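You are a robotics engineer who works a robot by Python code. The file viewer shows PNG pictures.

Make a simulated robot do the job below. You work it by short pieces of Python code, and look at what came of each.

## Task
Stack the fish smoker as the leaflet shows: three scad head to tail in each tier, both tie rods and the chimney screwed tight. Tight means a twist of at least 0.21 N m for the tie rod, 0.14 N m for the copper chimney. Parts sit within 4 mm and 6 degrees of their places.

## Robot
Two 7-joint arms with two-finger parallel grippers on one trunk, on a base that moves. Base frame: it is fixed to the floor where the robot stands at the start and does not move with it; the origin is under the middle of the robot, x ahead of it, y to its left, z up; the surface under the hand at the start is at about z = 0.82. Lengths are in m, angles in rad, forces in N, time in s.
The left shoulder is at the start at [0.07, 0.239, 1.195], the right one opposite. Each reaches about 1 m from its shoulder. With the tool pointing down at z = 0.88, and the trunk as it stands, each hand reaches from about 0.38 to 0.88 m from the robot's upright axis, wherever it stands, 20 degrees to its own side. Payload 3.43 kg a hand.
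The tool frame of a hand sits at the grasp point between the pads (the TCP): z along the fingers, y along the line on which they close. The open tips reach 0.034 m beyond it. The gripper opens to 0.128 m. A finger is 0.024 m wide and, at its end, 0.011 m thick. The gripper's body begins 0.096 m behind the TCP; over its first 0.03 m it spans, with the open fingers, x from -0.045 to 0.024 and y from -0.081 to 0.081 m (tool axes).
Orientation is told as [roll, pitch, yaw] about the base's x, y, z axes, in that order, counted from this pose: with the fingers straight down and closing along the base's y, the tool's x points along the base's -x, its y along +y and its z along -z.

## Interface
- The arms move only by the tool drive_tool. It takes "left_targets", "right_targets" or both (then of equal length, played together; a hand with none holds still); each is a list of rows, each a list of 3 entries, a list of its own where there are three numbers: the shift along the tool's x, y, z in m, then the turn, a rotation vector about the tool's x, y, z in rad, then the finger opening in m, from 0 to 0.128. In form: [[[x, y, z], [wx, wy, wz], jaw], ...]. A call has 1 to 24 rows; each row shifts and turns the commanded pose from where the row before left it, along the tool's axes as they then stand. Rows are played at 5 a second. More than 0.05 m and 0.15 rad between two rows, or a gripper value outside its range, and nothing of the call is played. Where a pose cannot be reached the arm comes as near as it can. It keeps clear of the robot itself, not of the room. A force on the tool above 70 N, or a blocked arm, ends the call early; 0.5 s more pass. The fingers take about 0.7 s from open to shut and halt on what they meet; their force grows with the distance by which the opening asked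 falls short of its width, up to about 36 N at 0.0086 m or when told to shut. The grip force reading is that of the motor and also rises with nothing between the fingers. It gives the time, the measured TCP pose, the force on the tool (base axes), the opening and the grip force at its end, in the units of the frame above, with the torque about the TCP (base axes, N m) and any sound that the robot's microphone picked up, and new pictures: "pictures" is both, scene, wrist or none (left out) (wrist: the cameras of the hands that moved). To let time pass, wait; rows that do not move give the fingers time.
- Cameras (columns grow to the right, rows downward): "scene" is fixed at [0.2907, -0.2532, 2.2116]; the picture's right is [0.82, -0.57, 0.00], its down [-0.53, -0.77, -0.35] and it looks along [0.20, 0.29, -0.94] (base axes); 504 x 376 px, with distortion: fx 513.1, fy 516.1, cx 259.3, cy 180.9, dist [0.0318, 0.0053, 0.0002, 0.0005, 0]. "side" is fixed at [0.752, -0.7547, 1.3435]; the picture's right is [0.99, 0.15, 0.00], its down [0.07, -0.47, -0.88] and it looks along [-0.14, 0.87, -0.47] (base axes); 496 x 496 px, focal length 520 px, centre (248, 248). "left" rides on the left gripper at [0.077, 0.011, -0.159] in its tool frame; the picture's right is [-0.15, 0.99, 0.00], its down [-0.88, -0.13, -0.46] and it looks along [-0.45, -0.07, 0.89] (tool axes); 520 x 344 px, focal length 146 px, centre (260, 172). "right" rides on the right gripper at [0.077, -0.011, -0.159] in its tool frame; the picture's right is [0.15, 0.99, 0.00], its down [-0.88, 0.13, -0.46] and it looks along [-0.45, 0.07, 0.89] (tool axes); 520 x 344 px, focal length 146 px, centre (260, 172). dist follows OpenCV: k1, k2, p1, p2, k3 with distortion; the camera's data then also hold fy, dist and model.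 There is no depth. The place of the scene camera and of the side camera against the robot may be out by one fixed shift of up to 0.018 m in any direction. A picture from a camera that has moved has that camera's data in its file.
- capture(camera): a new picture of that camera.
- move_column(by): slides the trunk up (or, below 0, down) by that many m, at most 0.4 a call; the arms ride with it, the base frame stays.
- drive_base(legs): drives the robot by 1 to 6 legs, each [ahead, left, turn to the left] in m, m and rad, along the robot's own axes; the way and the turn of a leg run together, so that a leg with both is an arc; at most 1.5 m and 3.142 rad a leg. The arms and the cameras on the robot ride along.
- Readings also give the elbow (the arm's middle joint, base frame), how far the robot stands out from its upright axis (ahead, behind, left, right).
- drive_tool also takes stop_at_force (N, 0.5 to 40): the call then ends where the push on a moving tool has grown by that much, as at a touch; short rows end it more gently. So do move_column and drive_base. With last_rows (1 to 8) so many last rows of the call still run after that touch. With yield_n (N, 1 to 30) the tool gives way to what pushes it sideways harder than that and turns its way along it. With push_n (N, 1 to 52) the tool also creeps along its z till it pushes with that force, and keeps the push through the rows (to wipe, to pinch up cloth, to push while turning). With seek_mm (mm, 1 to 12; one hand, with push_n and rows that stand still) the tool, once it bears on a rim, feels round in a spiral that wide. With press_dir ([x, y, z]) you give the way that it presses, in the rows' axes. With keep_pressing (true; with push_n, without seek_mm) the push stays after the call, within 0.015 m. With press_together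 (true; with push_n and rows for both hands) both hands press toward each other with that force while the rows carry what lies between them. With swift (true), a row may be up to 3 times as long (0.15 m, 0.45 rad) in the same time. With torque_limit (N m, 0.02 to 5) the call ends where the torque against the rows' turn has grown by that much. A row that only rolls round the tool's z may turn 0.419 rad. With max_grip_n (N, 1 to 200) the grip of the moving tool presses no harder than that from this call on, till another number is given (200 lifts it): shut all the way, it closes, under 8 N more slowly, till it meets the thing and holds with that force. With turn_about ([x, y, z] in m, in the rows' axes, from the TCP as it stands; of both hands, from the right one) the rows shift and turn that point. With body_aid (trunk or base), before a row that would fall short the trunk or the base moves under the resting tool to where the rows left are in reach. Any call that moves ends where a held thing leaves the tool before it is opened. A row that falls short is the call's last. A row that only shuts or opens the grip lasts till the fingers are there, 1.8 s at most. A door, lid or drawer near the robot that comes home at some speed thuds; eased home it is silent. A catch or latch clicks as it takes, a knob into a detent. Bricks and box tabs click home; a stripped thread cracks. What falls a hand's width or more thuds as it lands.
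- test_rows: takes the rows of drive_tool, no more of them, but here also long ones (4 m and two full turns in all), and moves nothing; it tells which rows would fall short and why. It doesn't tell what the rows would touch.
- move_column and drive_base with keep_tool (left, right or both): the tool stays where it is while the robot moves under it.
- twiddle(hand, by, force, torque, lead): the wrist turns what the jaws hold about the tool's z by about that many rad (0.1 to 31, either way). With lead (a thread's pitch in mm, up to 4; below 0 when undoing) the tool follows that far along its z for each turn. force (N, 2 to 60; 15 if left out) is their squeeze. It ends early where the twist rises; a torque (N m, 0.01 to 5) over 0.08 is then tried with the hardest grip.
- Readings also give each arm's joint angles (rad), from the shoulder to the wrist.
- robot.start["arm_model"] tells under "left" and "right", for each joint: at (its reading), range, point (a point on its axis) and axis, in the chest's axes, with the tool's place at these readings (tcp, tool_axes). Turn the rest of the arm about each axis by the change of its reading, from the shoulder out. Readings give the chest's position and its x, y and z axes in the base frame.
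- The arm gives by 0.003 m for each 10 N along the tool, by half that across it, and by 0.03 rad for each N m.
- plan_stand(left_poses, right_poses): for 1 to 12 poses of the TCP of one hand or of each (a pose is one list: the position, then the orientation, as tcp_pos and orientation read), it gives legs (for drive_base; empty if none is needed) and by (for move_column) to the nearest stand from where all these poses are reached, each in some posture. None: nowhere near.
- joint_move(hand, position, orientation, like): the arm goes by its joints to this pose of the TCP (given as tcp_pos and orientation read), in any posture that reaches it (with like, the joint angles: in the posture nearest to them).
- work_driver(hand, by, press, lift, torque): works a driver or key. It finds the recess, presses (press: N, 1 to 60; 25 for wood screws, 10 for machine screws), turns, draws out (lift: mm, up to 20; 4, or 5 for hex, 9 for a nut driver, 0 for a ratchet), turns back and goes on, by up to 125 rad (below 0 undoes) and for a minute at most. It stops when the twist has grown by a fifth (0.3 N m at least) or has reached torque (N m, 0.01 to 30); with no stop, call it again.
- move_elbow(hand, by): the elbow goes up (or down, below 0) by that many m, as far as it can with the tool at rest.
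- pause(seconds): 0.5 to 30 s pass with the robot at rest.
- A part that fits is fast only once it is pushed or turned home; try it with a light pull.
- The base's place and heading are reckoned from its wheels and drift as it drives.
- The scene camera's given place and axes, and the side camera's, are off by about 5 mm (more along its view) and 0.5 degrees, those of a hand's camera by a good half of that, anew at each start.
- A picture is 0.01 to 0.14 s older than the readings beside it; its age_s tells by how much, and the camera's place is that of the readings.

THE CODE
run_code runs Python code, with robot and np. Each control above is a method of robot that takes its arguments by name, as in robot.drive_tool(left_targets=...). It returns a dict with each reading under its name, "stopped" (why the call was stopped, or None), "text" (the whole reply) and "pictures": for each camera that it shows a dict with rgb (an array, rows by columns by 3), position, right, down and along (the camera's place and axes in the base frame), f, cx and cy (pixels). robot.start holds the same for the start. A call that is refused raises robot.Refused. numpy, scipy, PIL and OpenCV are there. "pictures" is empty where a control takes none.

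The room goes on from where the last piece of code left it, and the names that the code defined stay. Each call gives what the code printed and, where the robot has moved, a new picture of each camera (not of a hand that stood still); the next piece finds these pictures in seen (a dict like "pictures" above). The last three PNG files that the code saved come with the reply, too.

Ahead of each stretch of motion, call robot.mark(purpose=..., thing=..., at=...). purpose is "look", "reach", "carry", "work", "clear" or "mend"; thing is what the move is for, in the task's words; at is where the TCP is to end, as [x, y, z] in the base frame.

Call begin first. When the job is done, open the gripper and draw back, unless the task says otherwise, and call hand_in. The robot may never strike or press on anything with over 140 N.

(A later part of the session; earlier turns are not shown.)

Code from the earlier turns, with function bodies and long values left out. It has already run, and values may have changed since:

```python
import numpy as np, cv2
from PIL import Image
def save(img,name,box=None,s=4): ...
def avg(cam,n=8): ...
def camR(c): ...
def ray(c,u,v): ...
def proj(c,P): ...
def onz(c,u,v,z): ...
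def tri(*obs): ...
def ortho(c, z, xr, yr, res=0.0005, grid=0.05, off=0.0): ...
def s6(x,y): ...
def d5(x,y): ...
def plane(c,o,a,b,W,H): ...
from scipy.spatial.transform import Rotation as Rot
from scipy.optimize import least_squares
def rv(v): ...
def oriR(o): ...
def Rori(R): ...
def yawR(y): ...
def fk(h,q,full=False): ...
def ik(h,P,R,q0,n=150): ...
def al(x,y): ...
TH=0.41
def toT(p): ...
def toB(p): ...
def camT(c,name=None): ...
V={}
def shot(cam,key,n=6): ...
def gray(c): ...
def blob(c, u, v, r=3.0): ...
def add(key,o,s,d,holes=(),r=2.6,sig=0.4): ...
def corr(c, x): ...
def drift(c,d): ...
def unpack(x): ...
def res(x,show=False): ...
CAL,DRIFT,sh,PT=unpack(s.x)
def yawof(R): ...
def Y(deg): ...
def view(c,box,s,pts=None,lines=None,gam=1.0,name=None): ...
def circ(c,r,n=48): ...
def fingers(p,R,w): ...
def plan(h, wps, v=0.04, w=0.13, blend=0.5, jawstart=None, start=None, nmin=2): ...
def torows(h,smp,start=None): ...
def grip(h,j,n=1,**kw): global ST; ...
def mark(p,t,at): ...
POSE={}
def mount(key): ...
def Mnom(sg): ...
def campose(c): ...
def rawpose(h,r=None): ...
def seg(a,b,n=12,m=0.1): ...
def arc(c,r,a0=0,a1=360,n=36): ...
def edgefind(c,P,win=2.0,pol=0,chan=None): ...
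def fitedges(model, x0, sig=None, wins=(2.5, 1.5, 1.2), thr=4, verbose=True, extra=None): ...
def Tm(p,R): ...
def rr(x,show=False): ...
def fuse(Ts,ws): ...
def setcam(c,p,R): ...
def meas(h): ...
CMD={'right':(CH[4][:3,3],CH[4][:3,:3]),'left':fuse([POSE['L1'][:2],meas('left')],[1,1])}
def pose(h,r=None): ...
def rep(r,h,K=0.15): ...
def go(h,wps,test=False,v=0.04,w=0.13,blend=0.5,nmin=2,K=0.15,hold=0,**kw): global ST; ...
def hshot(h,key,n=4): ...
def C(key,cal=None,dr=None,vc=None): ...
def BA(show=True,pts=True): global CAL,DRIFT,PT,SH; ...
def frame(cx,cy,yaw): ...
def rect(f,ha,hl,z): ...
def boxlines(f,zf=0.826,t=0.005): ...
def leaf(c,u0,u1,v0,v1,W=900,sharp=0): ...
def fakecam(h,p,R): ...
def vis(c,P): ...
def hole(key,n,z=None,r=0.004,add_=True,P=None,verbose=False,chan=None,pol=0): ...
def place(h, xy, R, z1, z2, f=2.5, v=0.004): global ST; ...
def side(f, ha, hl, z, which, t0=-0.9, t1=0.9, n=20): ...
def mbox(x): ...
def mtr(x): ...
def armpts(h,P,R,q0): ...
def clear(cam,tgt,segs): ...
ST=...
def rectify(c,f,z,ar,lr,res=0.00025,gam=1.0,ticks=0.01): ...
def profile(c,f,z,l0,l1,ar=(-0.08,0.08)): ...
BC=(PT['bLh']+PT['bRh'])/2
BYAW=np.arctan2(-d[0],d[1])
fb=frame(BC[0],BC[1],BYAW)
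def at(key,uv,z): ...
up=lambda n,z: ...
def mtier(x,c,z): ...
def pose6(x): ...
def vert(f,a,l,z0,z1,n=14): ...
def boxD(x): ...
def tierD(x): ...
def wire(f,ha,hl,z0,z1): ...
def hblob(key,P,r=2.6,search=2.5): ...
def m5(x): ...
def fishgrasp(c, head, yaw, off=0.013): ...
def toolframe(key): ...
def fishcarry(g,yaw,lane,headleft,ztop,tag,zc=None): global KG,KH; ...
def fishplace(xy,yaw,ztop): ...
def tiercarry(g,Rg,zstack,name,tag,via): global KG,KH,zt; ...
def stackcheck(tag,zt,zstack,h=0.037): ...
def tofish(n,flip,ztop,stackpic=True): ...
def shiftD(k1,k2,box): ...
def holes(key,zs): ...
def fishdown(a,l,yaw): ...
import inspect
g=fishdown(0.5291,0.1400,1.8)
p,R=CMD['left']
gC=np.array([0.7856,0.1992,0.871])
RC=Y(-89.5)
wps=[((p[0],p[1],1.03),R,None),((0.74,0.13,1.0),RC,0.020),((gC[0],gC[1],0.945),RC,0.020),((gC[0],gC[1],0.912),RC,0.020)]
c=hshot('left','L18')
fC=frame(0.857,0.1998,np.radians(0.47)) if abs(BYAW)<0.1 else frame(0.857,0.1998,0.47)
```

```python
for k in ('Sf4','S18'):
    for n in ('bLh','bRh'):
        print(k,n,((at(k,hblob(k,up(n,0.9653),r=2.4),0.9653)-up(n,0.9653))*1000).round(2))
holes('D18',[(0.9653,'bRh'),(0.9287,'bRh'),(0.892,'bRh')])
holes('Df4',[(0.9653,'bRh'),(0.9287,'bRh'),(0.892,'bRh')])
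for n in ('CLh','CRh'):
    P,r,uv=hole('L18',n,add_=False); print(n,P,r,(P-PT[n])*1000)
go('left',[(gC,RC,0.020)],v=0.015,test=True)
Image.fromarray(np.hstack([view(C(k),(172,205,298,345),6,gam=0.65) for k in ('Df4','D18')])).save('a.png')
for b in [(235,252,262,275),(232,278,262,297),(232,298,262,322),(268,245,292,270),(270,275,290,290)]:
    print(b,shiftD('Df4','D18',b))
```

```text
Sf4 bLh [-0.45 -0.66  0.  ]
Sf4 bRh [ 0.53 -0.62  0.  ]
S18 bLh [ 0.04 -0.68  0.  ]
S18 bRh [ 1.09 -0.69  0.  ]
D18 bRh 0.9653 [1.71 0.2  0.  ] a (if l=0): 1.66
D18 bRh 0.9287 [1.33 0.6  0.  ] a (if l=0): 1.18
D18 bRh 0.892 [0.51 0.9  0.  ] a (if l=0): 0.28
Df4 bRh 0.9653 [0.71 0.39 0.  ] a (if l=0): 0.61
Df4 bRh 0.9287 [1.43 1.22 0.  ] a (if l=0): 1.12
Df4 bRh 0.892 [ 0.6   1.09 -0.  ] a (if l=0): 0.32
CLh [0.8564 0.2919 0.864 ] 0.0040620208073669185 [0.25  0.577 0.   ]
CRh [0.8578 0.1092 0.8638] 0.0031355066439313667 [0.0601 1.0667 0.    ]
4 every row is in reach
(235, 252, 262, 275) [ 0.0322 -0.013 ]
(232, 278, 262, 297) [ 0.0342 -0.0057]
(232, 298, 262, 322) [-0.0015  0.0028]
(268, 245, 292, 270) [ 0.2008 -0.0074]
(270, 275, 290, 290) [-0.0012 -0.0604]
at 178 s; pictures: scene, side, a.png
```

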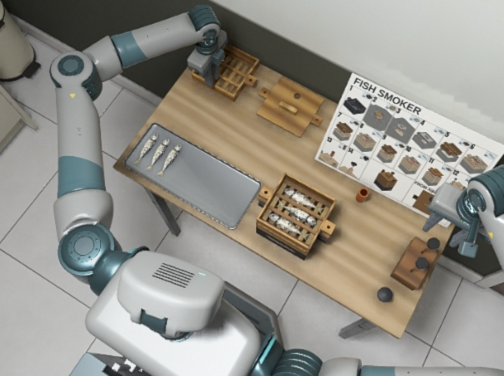

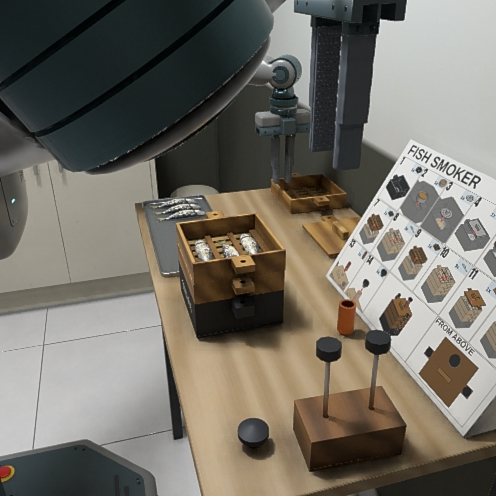

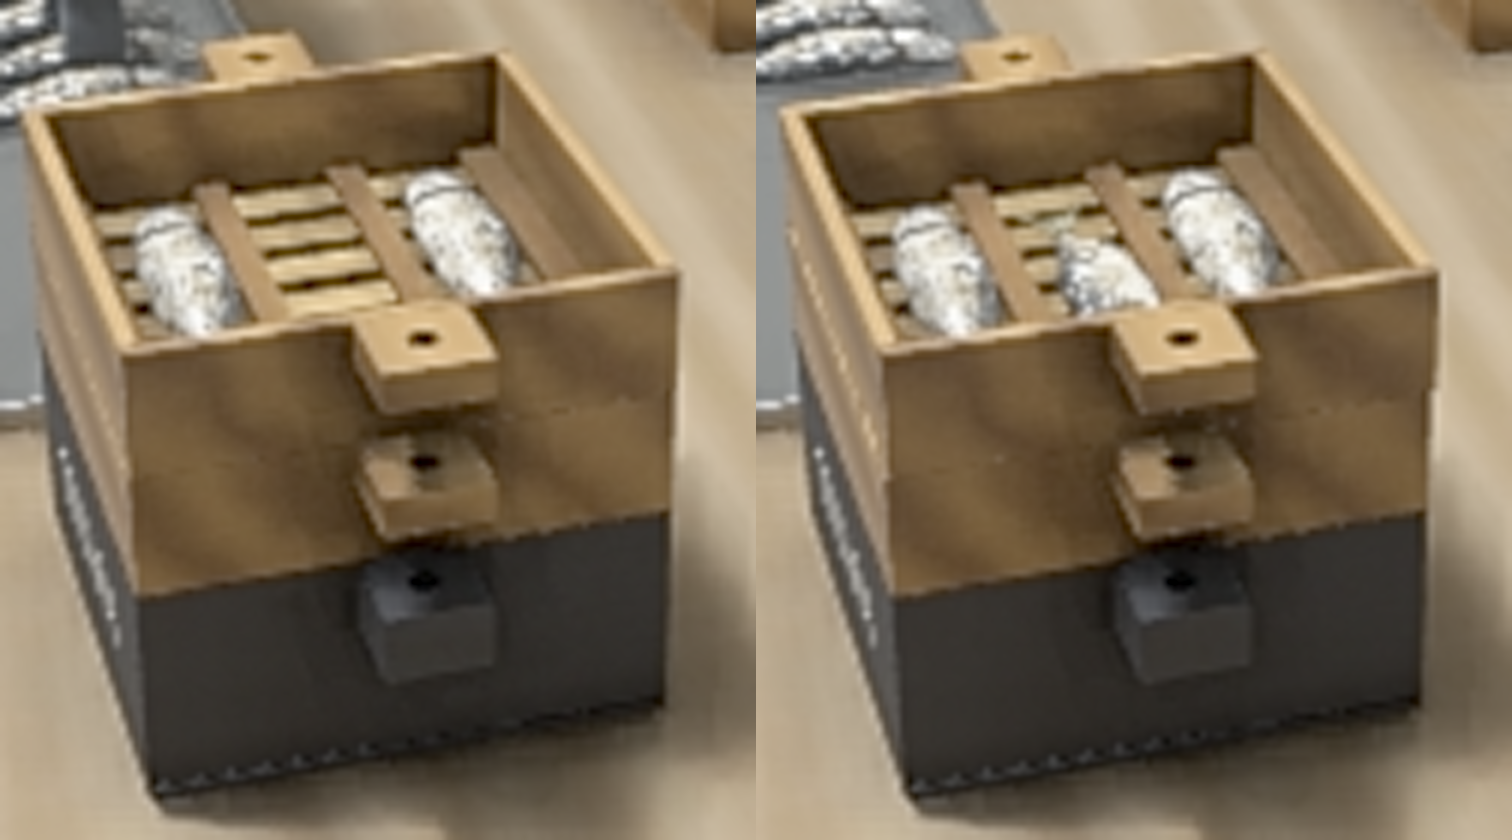

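```python
gC=np.array([0.7856,0.1996,0.871])
mark('reach','tier',gC)
go('left',[(gC,RC,None)],v=0.018)
grip('left',0.0,n=2,max_grip_n=200)
KG='LgC'; KH='LhC'
hshot('left',KG)
if 0.003<ST['left_width']<0.006:
    zl=0.9653+0.0443; t=np.array([0.4713,-0.2282,zl+0.016])
    mark('carry','tier',(t[0],t[1],zl))
    go('left',[((gC[0]-0.001,gC[1],0.895),RC,None)],v=0.006)
    if not ST['stopped'] and ST['left_width']>0.003:
        go('left',[((0.765,0.19,0.96),RC,None),((0.60,0.03,1.045),Y(-89.3),None),((t[0]+0.004,t[1]+0.012,1.048),Y(-89.2),None),(t,Y(-89.2),None)],v=0.027,hold=1)
        c=hshot('left',KH); zt=0.8639+POSE[KH][0][2]-POSE[KG][0][2]-0.0008
        stackcheck('C',zt,0.9653)
```

```text
left t 178.8 p [0.7861 0.1997 0.8722] rpy [ -0.06   0.03 -89.48] (meas-cmd [1.1 0.3 2.4] [0.9 2.2 0.6] ) w 0.0203 grip 0.1 F [-0.1 -0.3 -0.2] T [-0.005  0.013  0.03 ] q [ 1.45  0.82 -1.59  1.39  1.51 -1.44 -0.99] stopped: None
left t 179.6 p [0.7861 0.1998 0.8723] rpy [ -0.04   0.03 -89.5 ] (meas-cmd [0.6 0.3 1.9] [ 0.8  0.7 -0.1] ) w 0.0042 grip 36.3 F [ 0.1 -0.   0. ] T [-0.1   -0.055 -0.06 ] q [ 1.45  0.82 -1.59  1.39  1.51 -1.44 -0.99] stopped: None
left t 181.2 p [0.7845 0.2    0.8958] rpy [  0.06  -0.04 -89.52] (meas-cmd [-0.2  0.9  1.6] [-1.4 -2.  -0.9] ) w 0.0042 grip 35.9 F [-0.3 -0.1 -1.4] T [0.007 0.117 0.03 ] q [ 1.48  0.84 -1.58  1.41  1.52 -1.48 -0.98] stopped: None
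left t 188.0 p [ 0.4702 -0.2274  1.0257] rpy [  0.03   0.04 -89.33] (meas-cmd [-2.1  1.5  0.2] [ 1.3 -1.2 -4.5] ) w 0.0042 grip 35.7 F [ 0.4 -0.4 -0.3] T [-0.045  0.096  0.   ] q [ 1.76  0.14 -1.53  2.19  1.75 -1.52  0.49] stopped: None
DC bLh [1.4  8.52 0.  ] a (if l=0): -0.29
DC bRh [-5.19 -9.47  0.  ] a (if l=0): -2.76
SC bRh [-4.88  0.9   0.  ] 
zt 1.0164697126254723 CMD [ 0.471  -0.228   1.0256] [  0.0103   0.0111 -89.2384]
at 188 s; pictures: scene, left, side, a.png, b.png
```

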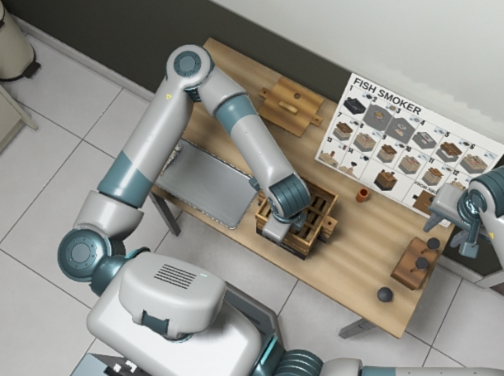

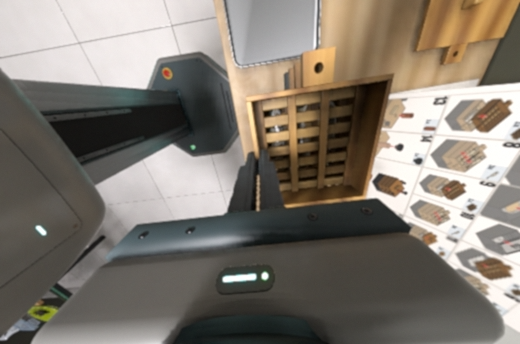

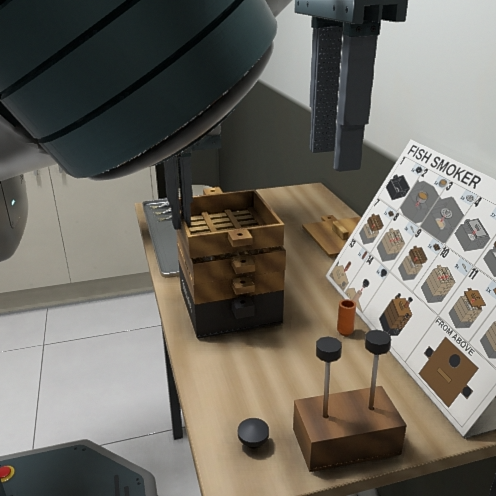

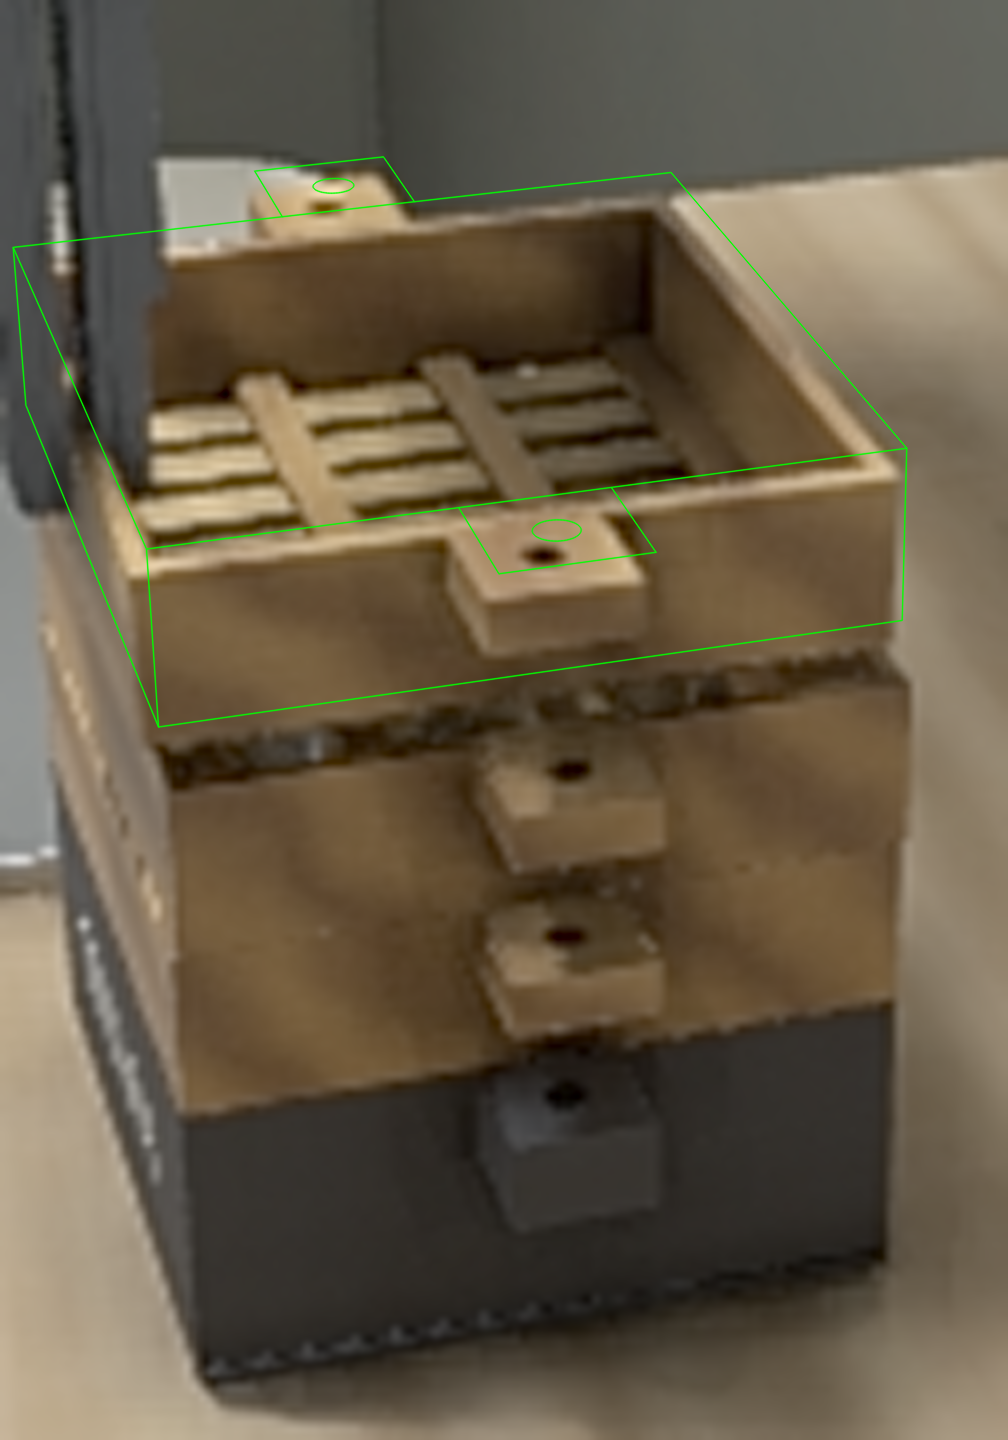

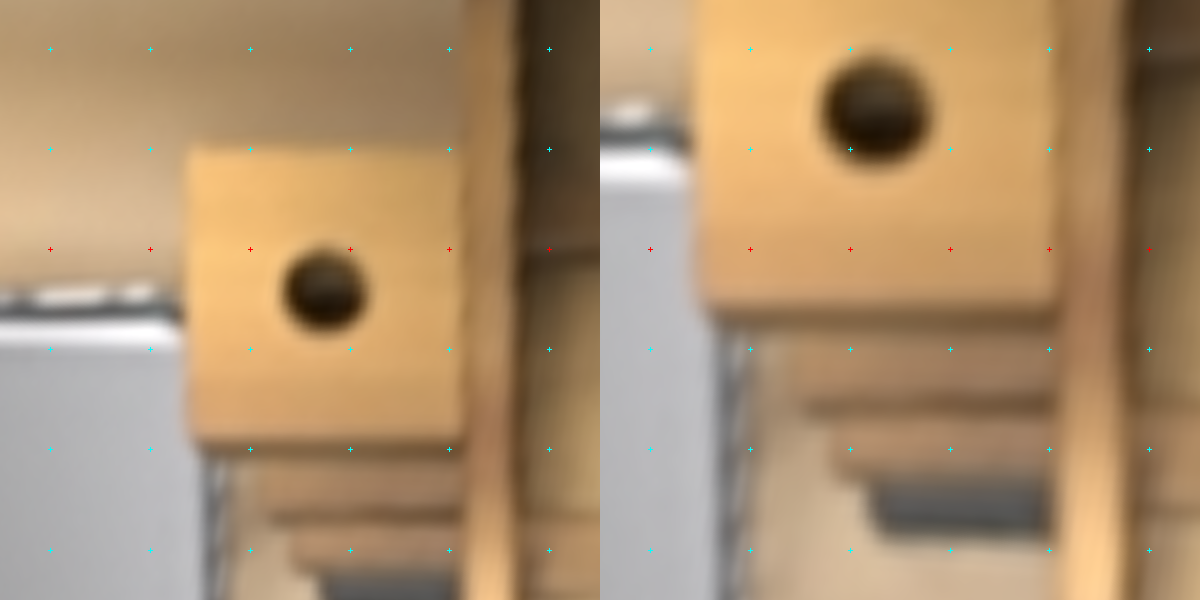

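```python
print(POSE['LgC'][0],POSE['LhC'][0],POSE['LgB'][0],POSE['LhB'][0])
ims=[view(V[k],(235,40,405,220),4,gam=0.8) for k in ('LgC','LhC')]
Image.fromarray(np.hstack(ims)).save('a.png')
ims=[view(V[k],(235,40,405,220),4,gam=0.8) for k in ('L17','LhB')]
Image.fromarray(np.hstack(ims)).save('b.png')
for k in ('LgC','LhC','LgB','L17','LhB'):
    print(k,blob(V[k],318.5,68,5))
```

```text
[0.7861 0.1998 0.8723] [ 0.4702 -0.2274  1.0257] [0.619  0.1995 0.8712] [ 0.4711 -0.2283  0.9895]
LgC (np.float64(319.8991577908527), np.float64(67.60168425254818))
LhC (np.float64(318.41774956174373), np.float64(67.76959916068843))
LgB (np.float64(320.53947059534204), np.float64(67.73323001682517))
L17 (318.5, 68)
LhB (318.5, 68)
at 188 s; pictures: a.png, b.png
```

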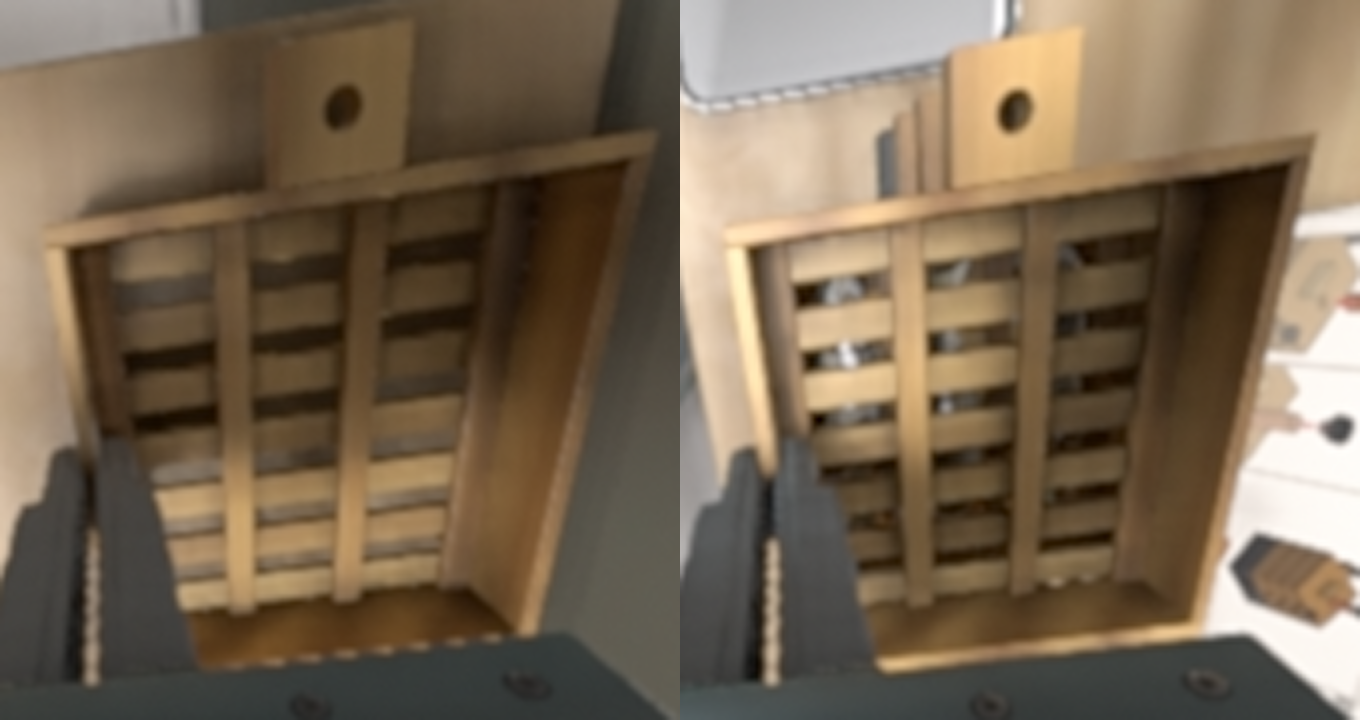

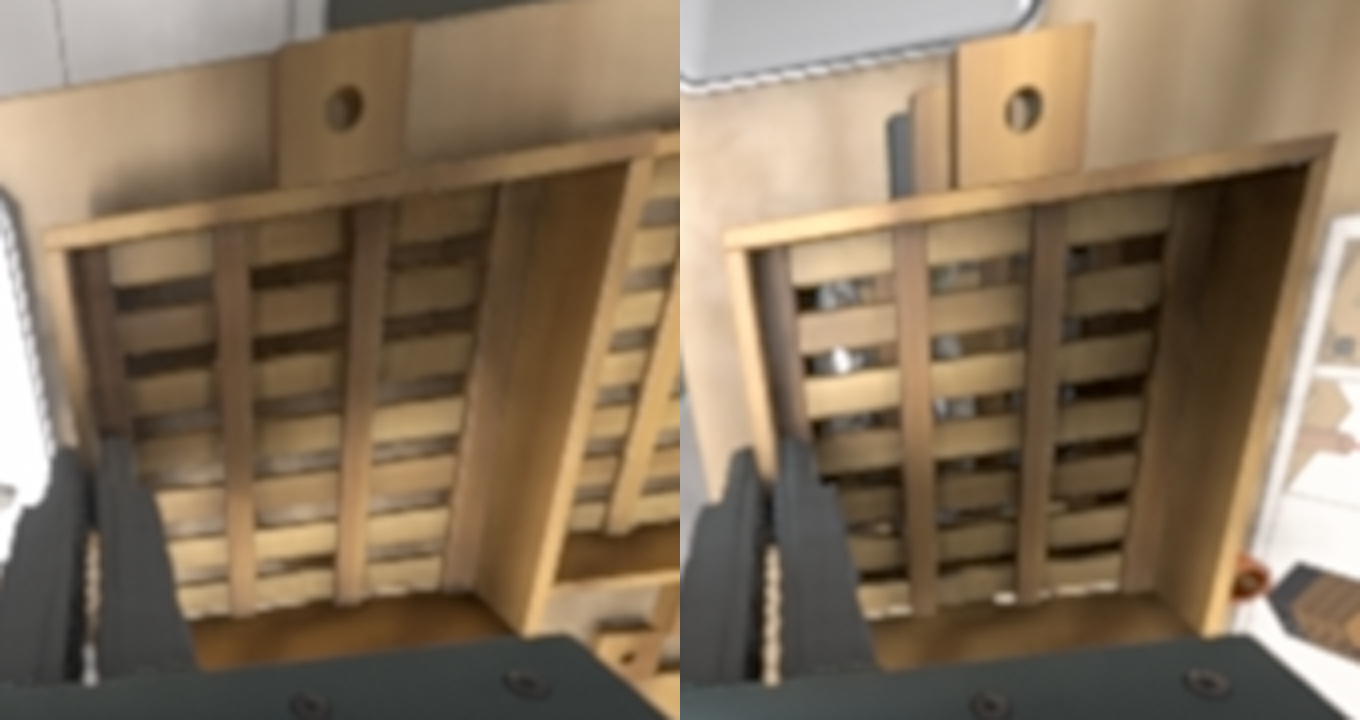

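```python
def pose6(x):
    Rm=Rot.from_rotvec(x[3:6]).as_matrix()
    return lambda P: np.asarray(P,float)@Rm.T+x[:3]
def seg(p,q,n=14,m=0.12):
    t=np.linspace(m,1-m,n)[:,None]; return np.array(p)*(1-t)+np.array(q)*t
Image.fromarray(np.hstack([view(V['LhC'],(235,40,405,220),5,gam=0.8),view(V['SC'],(250,165,345,265),9,gam=0.8)])).save('a.png')
view(C('DC'),(172,175,298,285),10,gam=0.65,name='b.png')
```

```text
at 188 s; pictures: a.png, b.png
```

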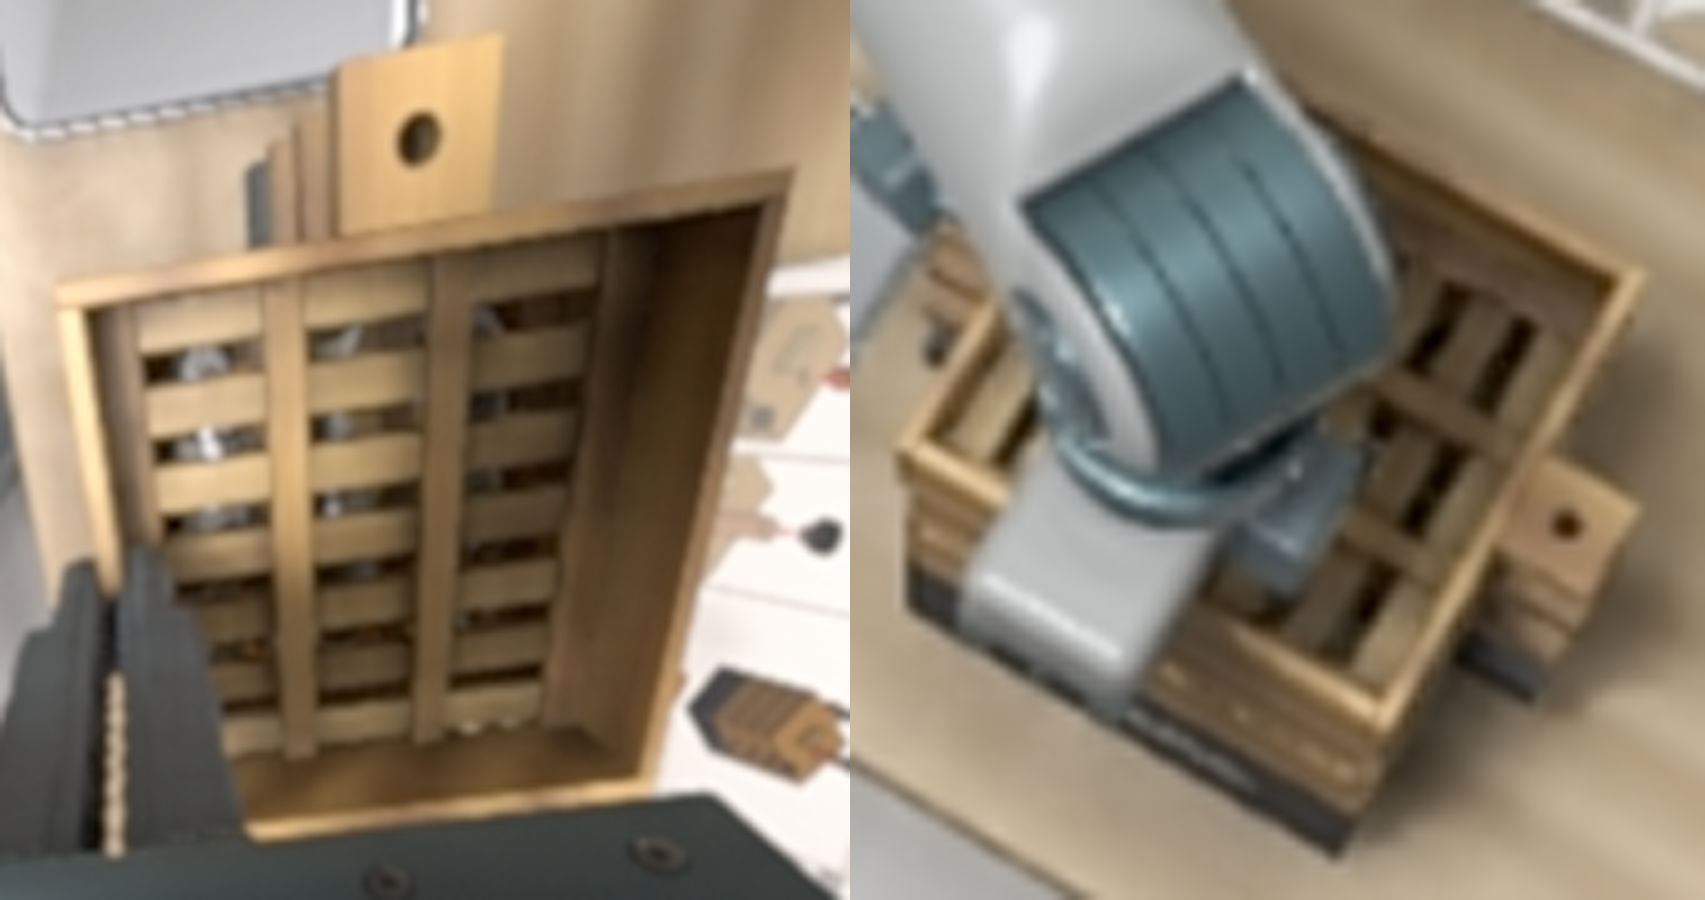

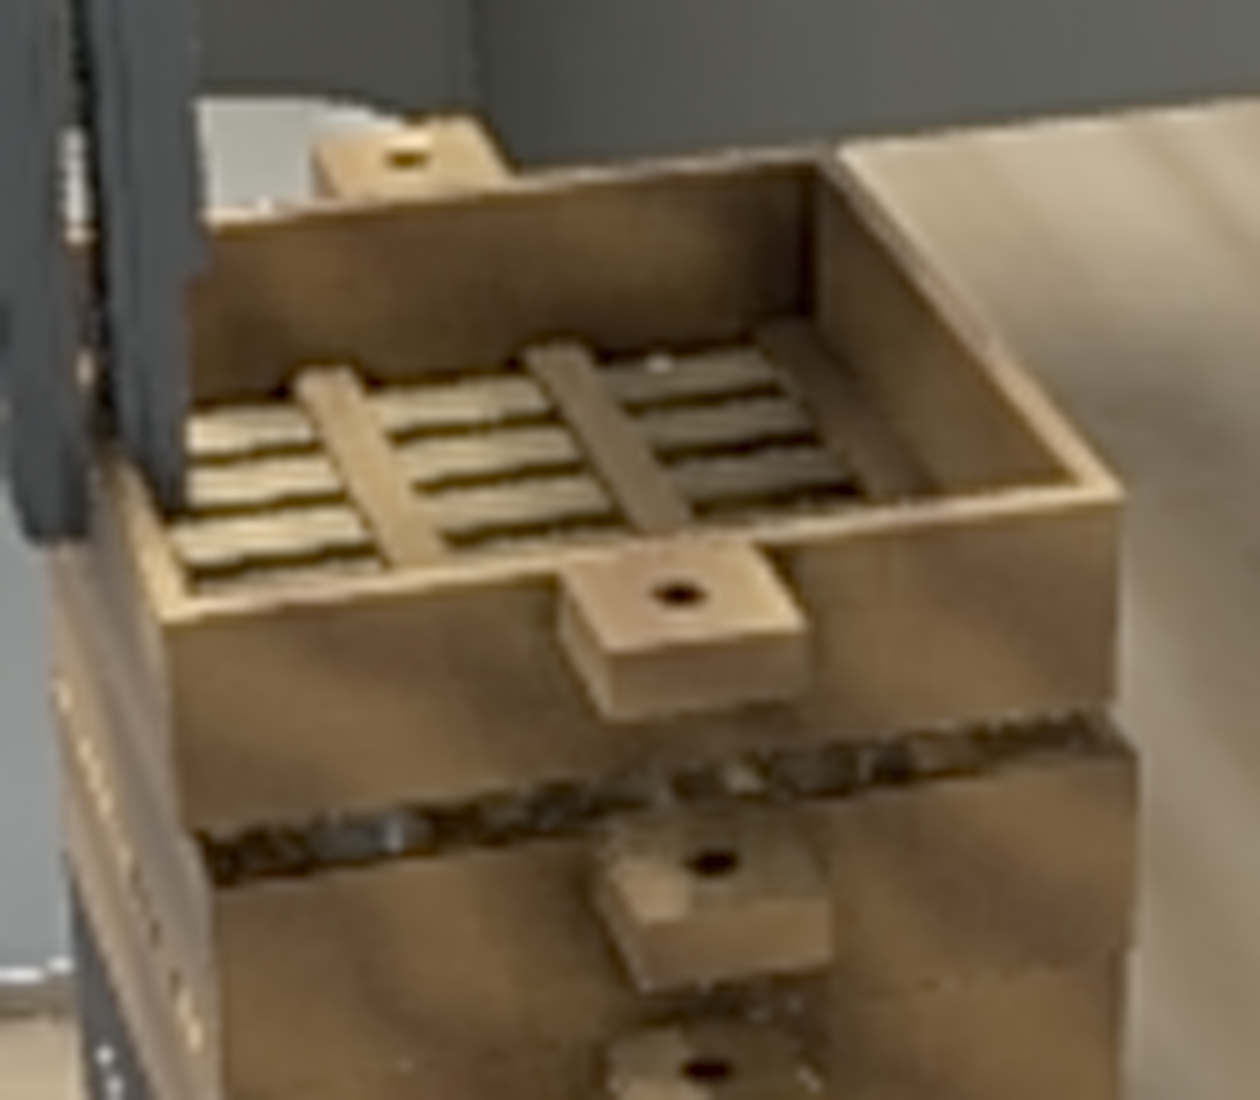

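```python
ha,hl=0.0737,0.077
obs=[('LhC',(-ha,hl,0),(246.2,97.2)),('LhC',(ha,hl,0),(394.2,74.0)),('LhC',(0,0.0918,0),(318.5,67.7)),('LhC',(0.0685,-0.072,0),(363.2,195)),
('SC',(ha,-hl,0),(338.3,195.0)),('SC',(-ha,-hl,0),(309.4,245.9)),('SC',(-ha,hl,0),(255.2,215)),('SC',(0,-0.0918,0),(329.6,223.1)),
('DC',(0,0.0918,0),(212.8,190.8)),('DC',(0,-0.0918,0),(239.9,234.4)),('DC',(-ha,-hl,0),(188.5,237.4)),('DC',(ha,-hl,0),(284.4,224.2)),('DC',(ha,hl,0),(255.2,189.7))]
def fitpts(obs,x0,cams=None):
    cs={k:C(k) for k,_,_ in obs}
    res=lambda x:np.concatenate([proj(cs[k],pose6(x)(P))-uv for k,P,uv in obs])
    s=least_squares(res,x0,x_scale=[.001]*3+[.01]*3); return s.x,res(s.x).reshape(-1,2).round(2)
x,r=fitpts(obs,[0.544,-0.227,1.012,0,0,0.015]); print(x[:3],np.degrees(x[3:])); print(r)
for sub in ('L','SD'):
    x_,r=fitpts([o for o in obs if o[0][0] in sub],x); print(sub,x_[:3],np.degrees(x_[3:]))
xC=x
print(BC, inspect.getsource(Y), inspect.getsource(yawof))
```

```text
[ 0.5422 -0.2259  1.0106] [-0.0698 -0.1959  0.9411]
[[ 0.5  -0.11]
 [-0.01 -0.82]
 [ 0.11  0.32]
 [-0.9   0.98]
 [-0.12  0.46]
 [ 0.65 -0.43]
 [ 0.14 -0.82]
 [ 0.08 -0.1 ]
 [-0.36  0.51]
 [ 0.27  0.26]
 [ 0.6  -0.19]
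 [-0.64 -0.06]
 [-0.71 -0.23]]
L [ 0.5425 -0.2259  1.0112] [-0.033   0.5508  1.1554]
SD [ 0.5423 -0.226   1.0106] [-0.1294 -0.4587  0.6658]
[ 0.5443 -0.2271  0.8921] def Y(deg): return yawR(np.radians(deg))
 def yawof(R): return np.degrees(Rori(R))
at 188 s; pictures: none, as the robot has not moved
```

```python
zt=1.0107
for k,n,uv in (('LhC','bLh',blob(V['LhC'],318.5,67.7,5)),('DC','bLh',blob(V['DC'],212.8,190.8,3)),('DC','bRh',blob(V['DC'],239.9,234.4,3.2)),('SC','bRh',blob(V['SC'],329.6,223.1,2.4))):
    e=(at(k,uv,zt)-up(n,zt))*1000; dd=up(n,zt)-C(k)['position']; print(k,n,np.round(uv,2),e.round(2),'a (if l=0): %.2f'%(e[0]-e[1]*dd[0]/dd[1]))
P,r,uv=hole('LhC','bLh',P=up('bLh',zt)+[-0.002,0.001,0],add_=False); print((P-up('bLh',zt))*1000,r)
print(tri((C('DC'),*blob(V['DC'],239.9,234.4,3.2)),(C('SC'),*blob(V['SC'],329.6,223.1,2.4))), up('bRh',zt))
print(tri((C('DC'),*blob(V['DC'],212.8,190.8,3)),(C('LhC'),*uv)), up('bLh',zt))
f3=frame(0.5422,-0.226,np.radians(0.9))
view(C('DC'),(172,175,298,345),8,gam=0.65,name='a.png',lines=wire(f3,0.0737,0.077,zt-0.0366,zt)+wire(fb,0.0737,0.077,0.9287,0.9653)[1:5])
Image.fromarray(np.hstack([rectify(C('LhC'),fb,zt,(-0.095,0.095),(-0.105,0.115),0.0003,gam=0.8),rectify(C('SC'),fb,zt,(-0.095,0.095),(-0.115,0.105),0.0003,gam=0.8)])).save('b.png')
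```

```text
LhC bLh [318.44  67.81] [-2.51  1.34  0.  ] a (if l=0): -7.68
DC bLh [212.7 191. ] [-1.69  1.94  0.  ] a (if l=0): -2.07
DC bRh [239.85 234.47] [-2.31  1.93  0.  ] a (if l=0): -2.81
SC bRh [329.53 223.41] [-3.12  0.95  0.  ] a (if l=0): -18.01
[-2.1396  1.2115  0.    ] 0.004161451036811002
(array([ 0.5428, -0.318 ,  1.0111]), [array([-0.3,  0.1]), array([ 0.1, -0.1])]) [ 0.5457 -0.3189  1.0107]
(array([ 0.5409, -0.1341,  1.0109]), [array([-0.2,  0. ]), array([ 0.2, -0. ])]) [ 0.543  -0.1353  1.0107]
at 188 s; pictures: a.png, b.png
```

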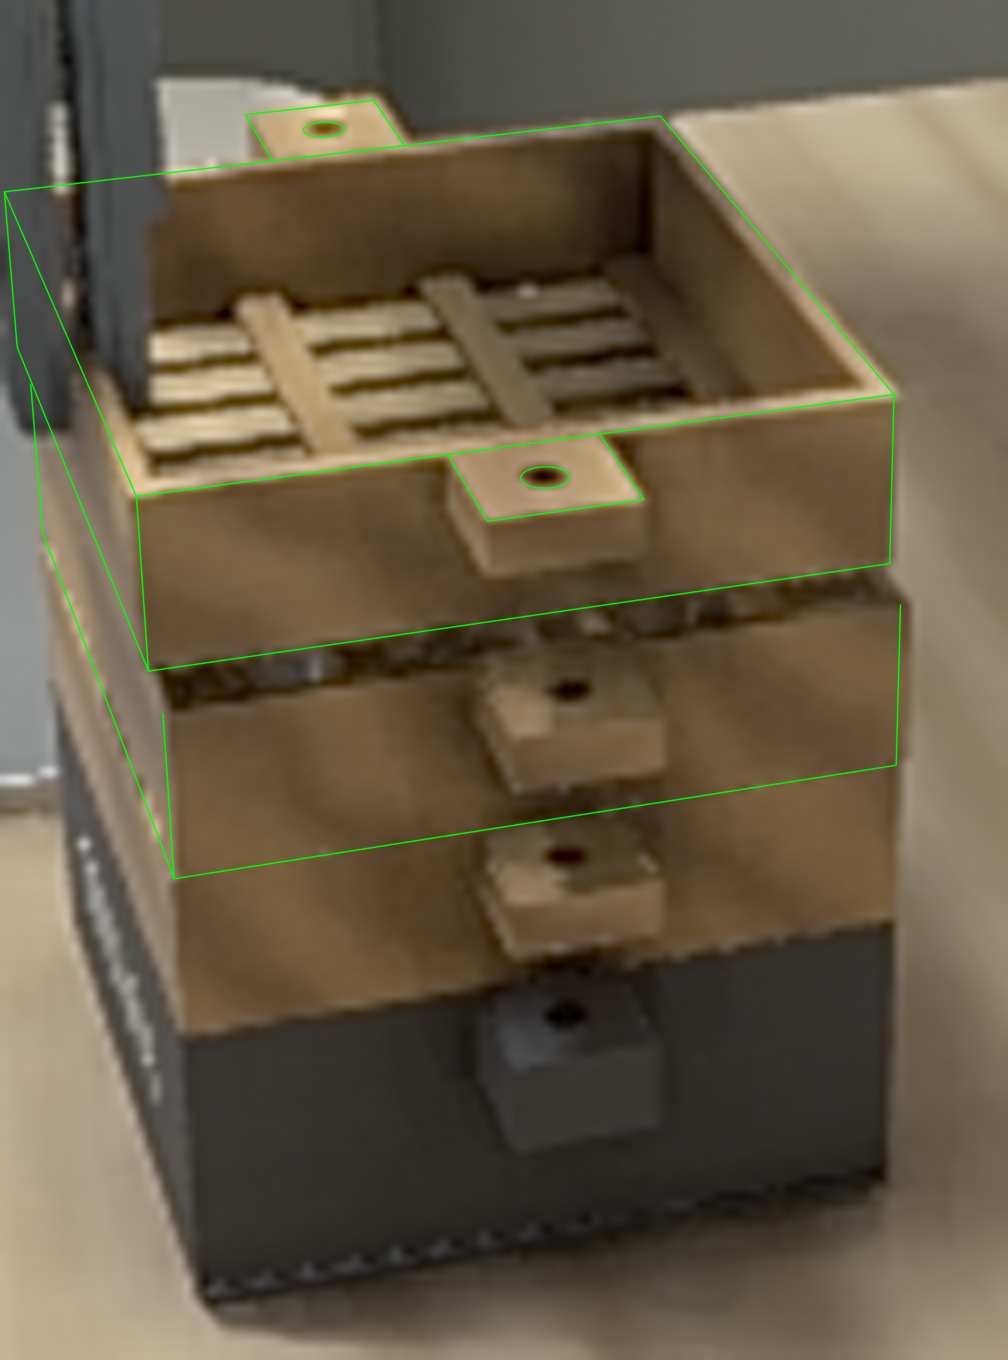

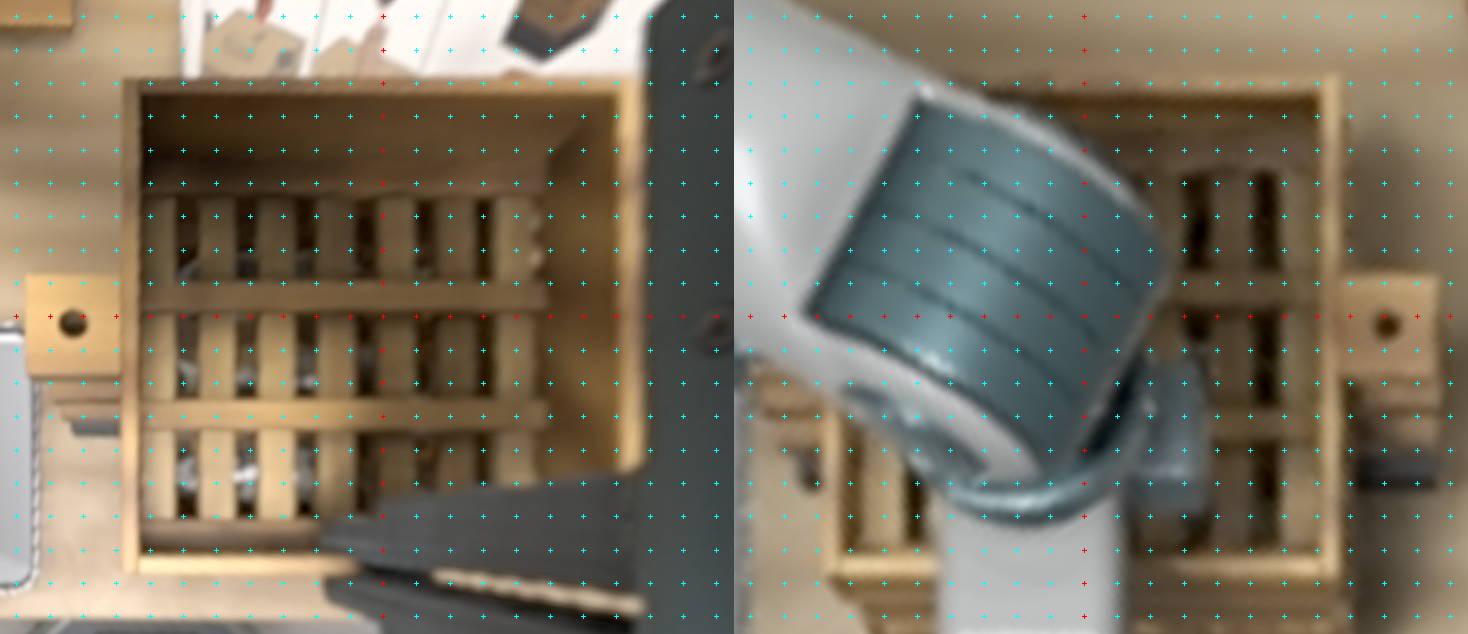

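```python
p,R=CMD['left']; t=p+[0.0028,-0.0018,-0.0005]; R3=Y(-88.9)
mark('carry','tier',(t[0],t[1],p[2]-0.0088))
go('left',[(t,R3,None)],v=0.004,hold=1,K=0.05)
hshot('left','LhC2'); shot('side','DC2',12); shot('scene','SC2',8)
zt=1.0102
def ears(tag,kl,zt):
    uvR=hblob('D'+tag,up('bRh',zt),r=3.2,search=3); uvS=hblob('S'+tag,up('bRh',zt),r=2.4)
    PR,rr=tri((C('D'+tag),*uvR),(C('S'+tag),*uvS))
    P,r,uv=hole(kl,'bLh',P=up('bLh',zt),add_=False)
    PL,rl=tri((C('D'+tag),*hblob('D'+tag,P,r=3.0,search=2)),(C(kl),*uv))
    print('right',((PR-up('bRh',zt))*1000).round(2),rr,'left',((PL-up('bLh',zt))*1000).round(2),rl)
    return (PL-up('bLh',zt))*1000,(PR-up('bRh',zt))*1000
eL,eR=ears('C2','LhC2',zt)
if max(abs(eL[0]-0.1),abs(eR[0]-0.5),abs(eL[1]+0.3),abs(eR[1]+0.3))<0.9:
    p=CMD['left'][0]
    place('left',p[:2],R3,p[2]-0.004,p[2]-0.0125,f=3,v=0.004)
    hshot('left','LsC'); shot('side','DC3',12); shot('scene','SC3',8)
    ears('C3','LsC',1.0019)
    view(C('DC3'),(172,175,298,345),8,gam=0.65,name='a.png',lines=wire(fb,0.0737,0.077,0.9653,1.0019))
else:
    view(C('DC2'),(172,175,298,345),8,gam=0.65,name='a.png',lines=wire(fb,0.0737,0.077,zt-0.0366,zt))
```

```text
left t 189.0 p [ 0.4738 -0.2296  1.025 ] rpy [ -0.09   0.02 -88.93] (meas-cmd [ 0.1  0.4 -0.2] [ 0.8  3.  -1. ] ) w 0.0042 grip 36.4 F [ 0.6  0.1 -1.8] T [-0.013  0.071  0.01 ] q [ 1.75  0.14 -1.53  2.17  1.75 -1.52  0.48] stopped: None
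right [ 2.58 -0.37 -0.39] [array([-0.2,  0.1]), array([ 0.1, -0.1])] left [ 1.31 -0.56 -0.88] [array([-0.3,  0.1]), array([ 0.5, -0.1])]
at 189 s; pictures: scene, left, side, a.png
```

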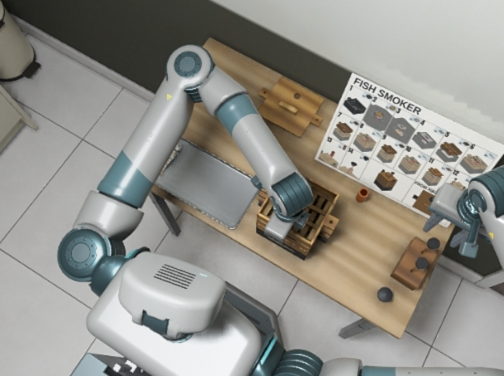

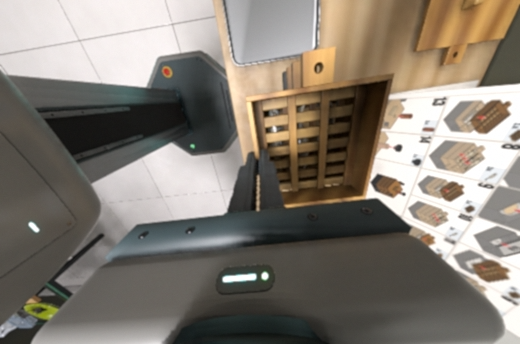

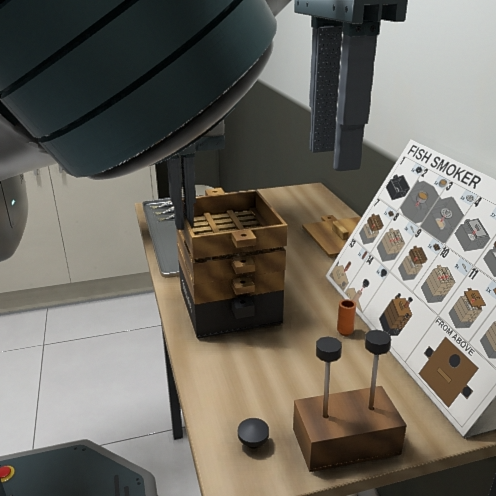

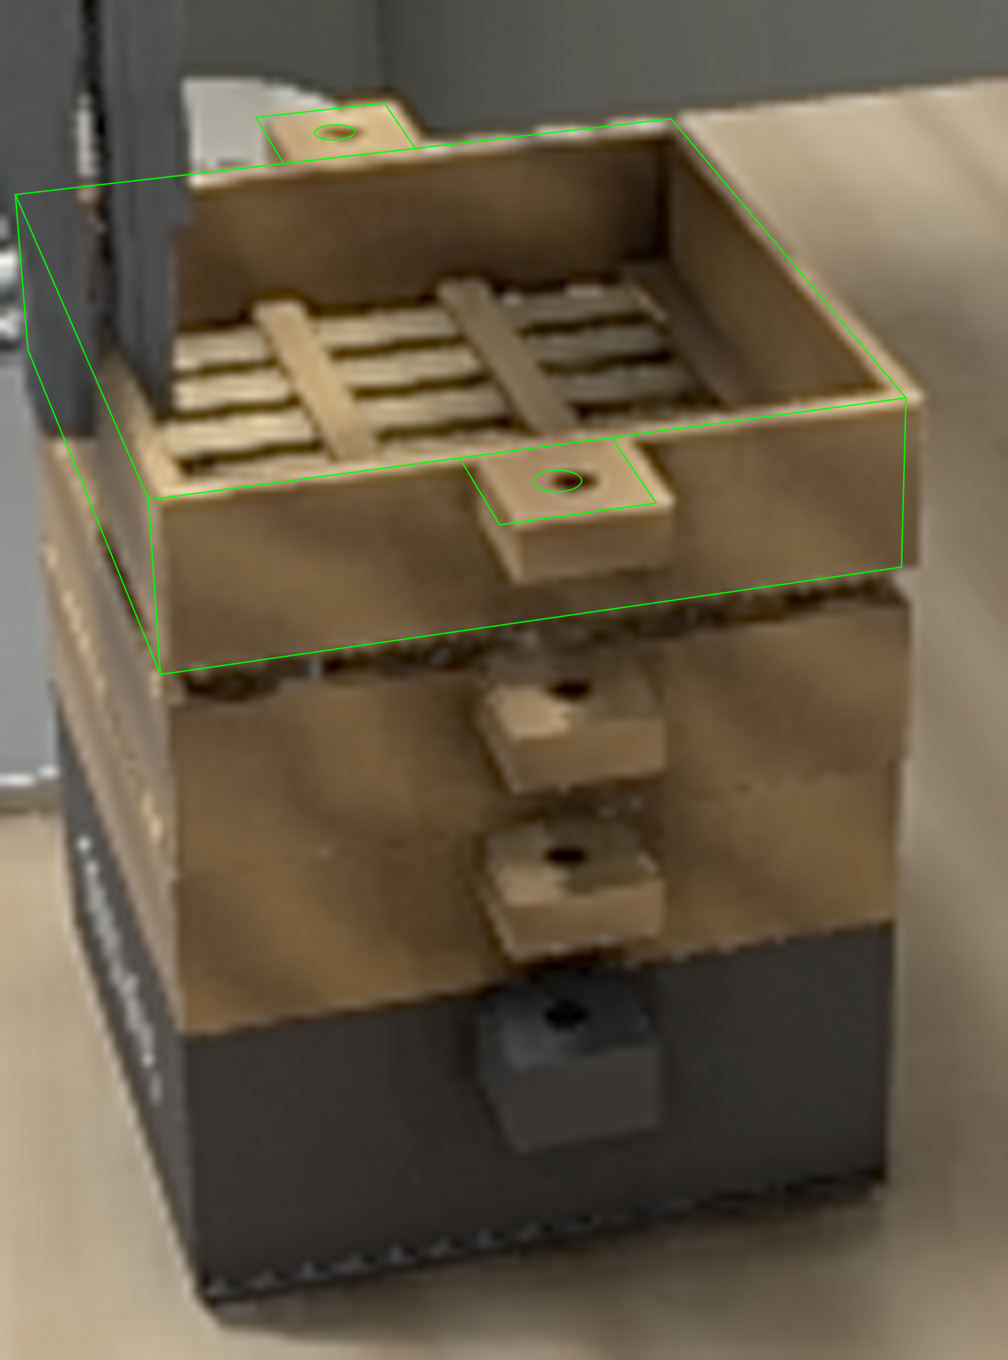

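```python
p,R=CMD['left']; t=np.array([0.4723,-0.2295,p[2]-0.0015]); R3=Y(-89.13)
go('left',[(t,R3,None)],v=0.003,hold=1,K=0.05)
hshot('left','LhC3'); shot('side','DC3',12); shot('scene','SC3',8)
zt=1.0082
eL,eR=ears('C3','LhC3',zt)
if max(abs(eL[0]-0.1),abs(eR[0]-0.5),abs(eL[1]+0.3),abs(eR[1]+0.3))<1.0:
    p=CMD['left'][0]
    place('left',p[:2],R3,p[2]-0.003,p[2]-0.0095,f=3,v=0.003)
    hshot('left','LsC'); shot('side','DC4',12); shot('scene','SC4',8)
    ears('C4','LsC',1.0019)
    view(C('DC4'),(172,175,298,345),8,gam=0.65,name='a.png',lines=wire(fb,0.0737,0.077,0.9653,1.0019))
else:
    view(C('DC3'),(172,175,298,345),8,gam=0.65,name='a.png',lines=wire(fb,0.0737,0.077,zt-0.0366,zt))
```

```text
left t 189.6 p [ 0.4724 -0.2295  1.0233] rpy [ -0.06   0.02 -89.07] (meas-cmd [ 0.2  0.  -0.7] [0.6 2.1 2.1] ) w 0.0042 grip 35.9 F [ 0.9 -0.3 -2.2] T [-0.024  0.12   0.   ] q [ 1.75  0.14 -1.53  2.18  1.75 -1.52  0.49] stopped: None
right [ 1.7  -0.44  0.49] [array([-0.2,  0. ]), array([ 0.1, -0. ])] left [ 0.15 -0.68  0.61] [array([-0.4,  0.2]), array([ 0.8, -0.1])]
at 190 s; pictures: scene, side, a.png
```

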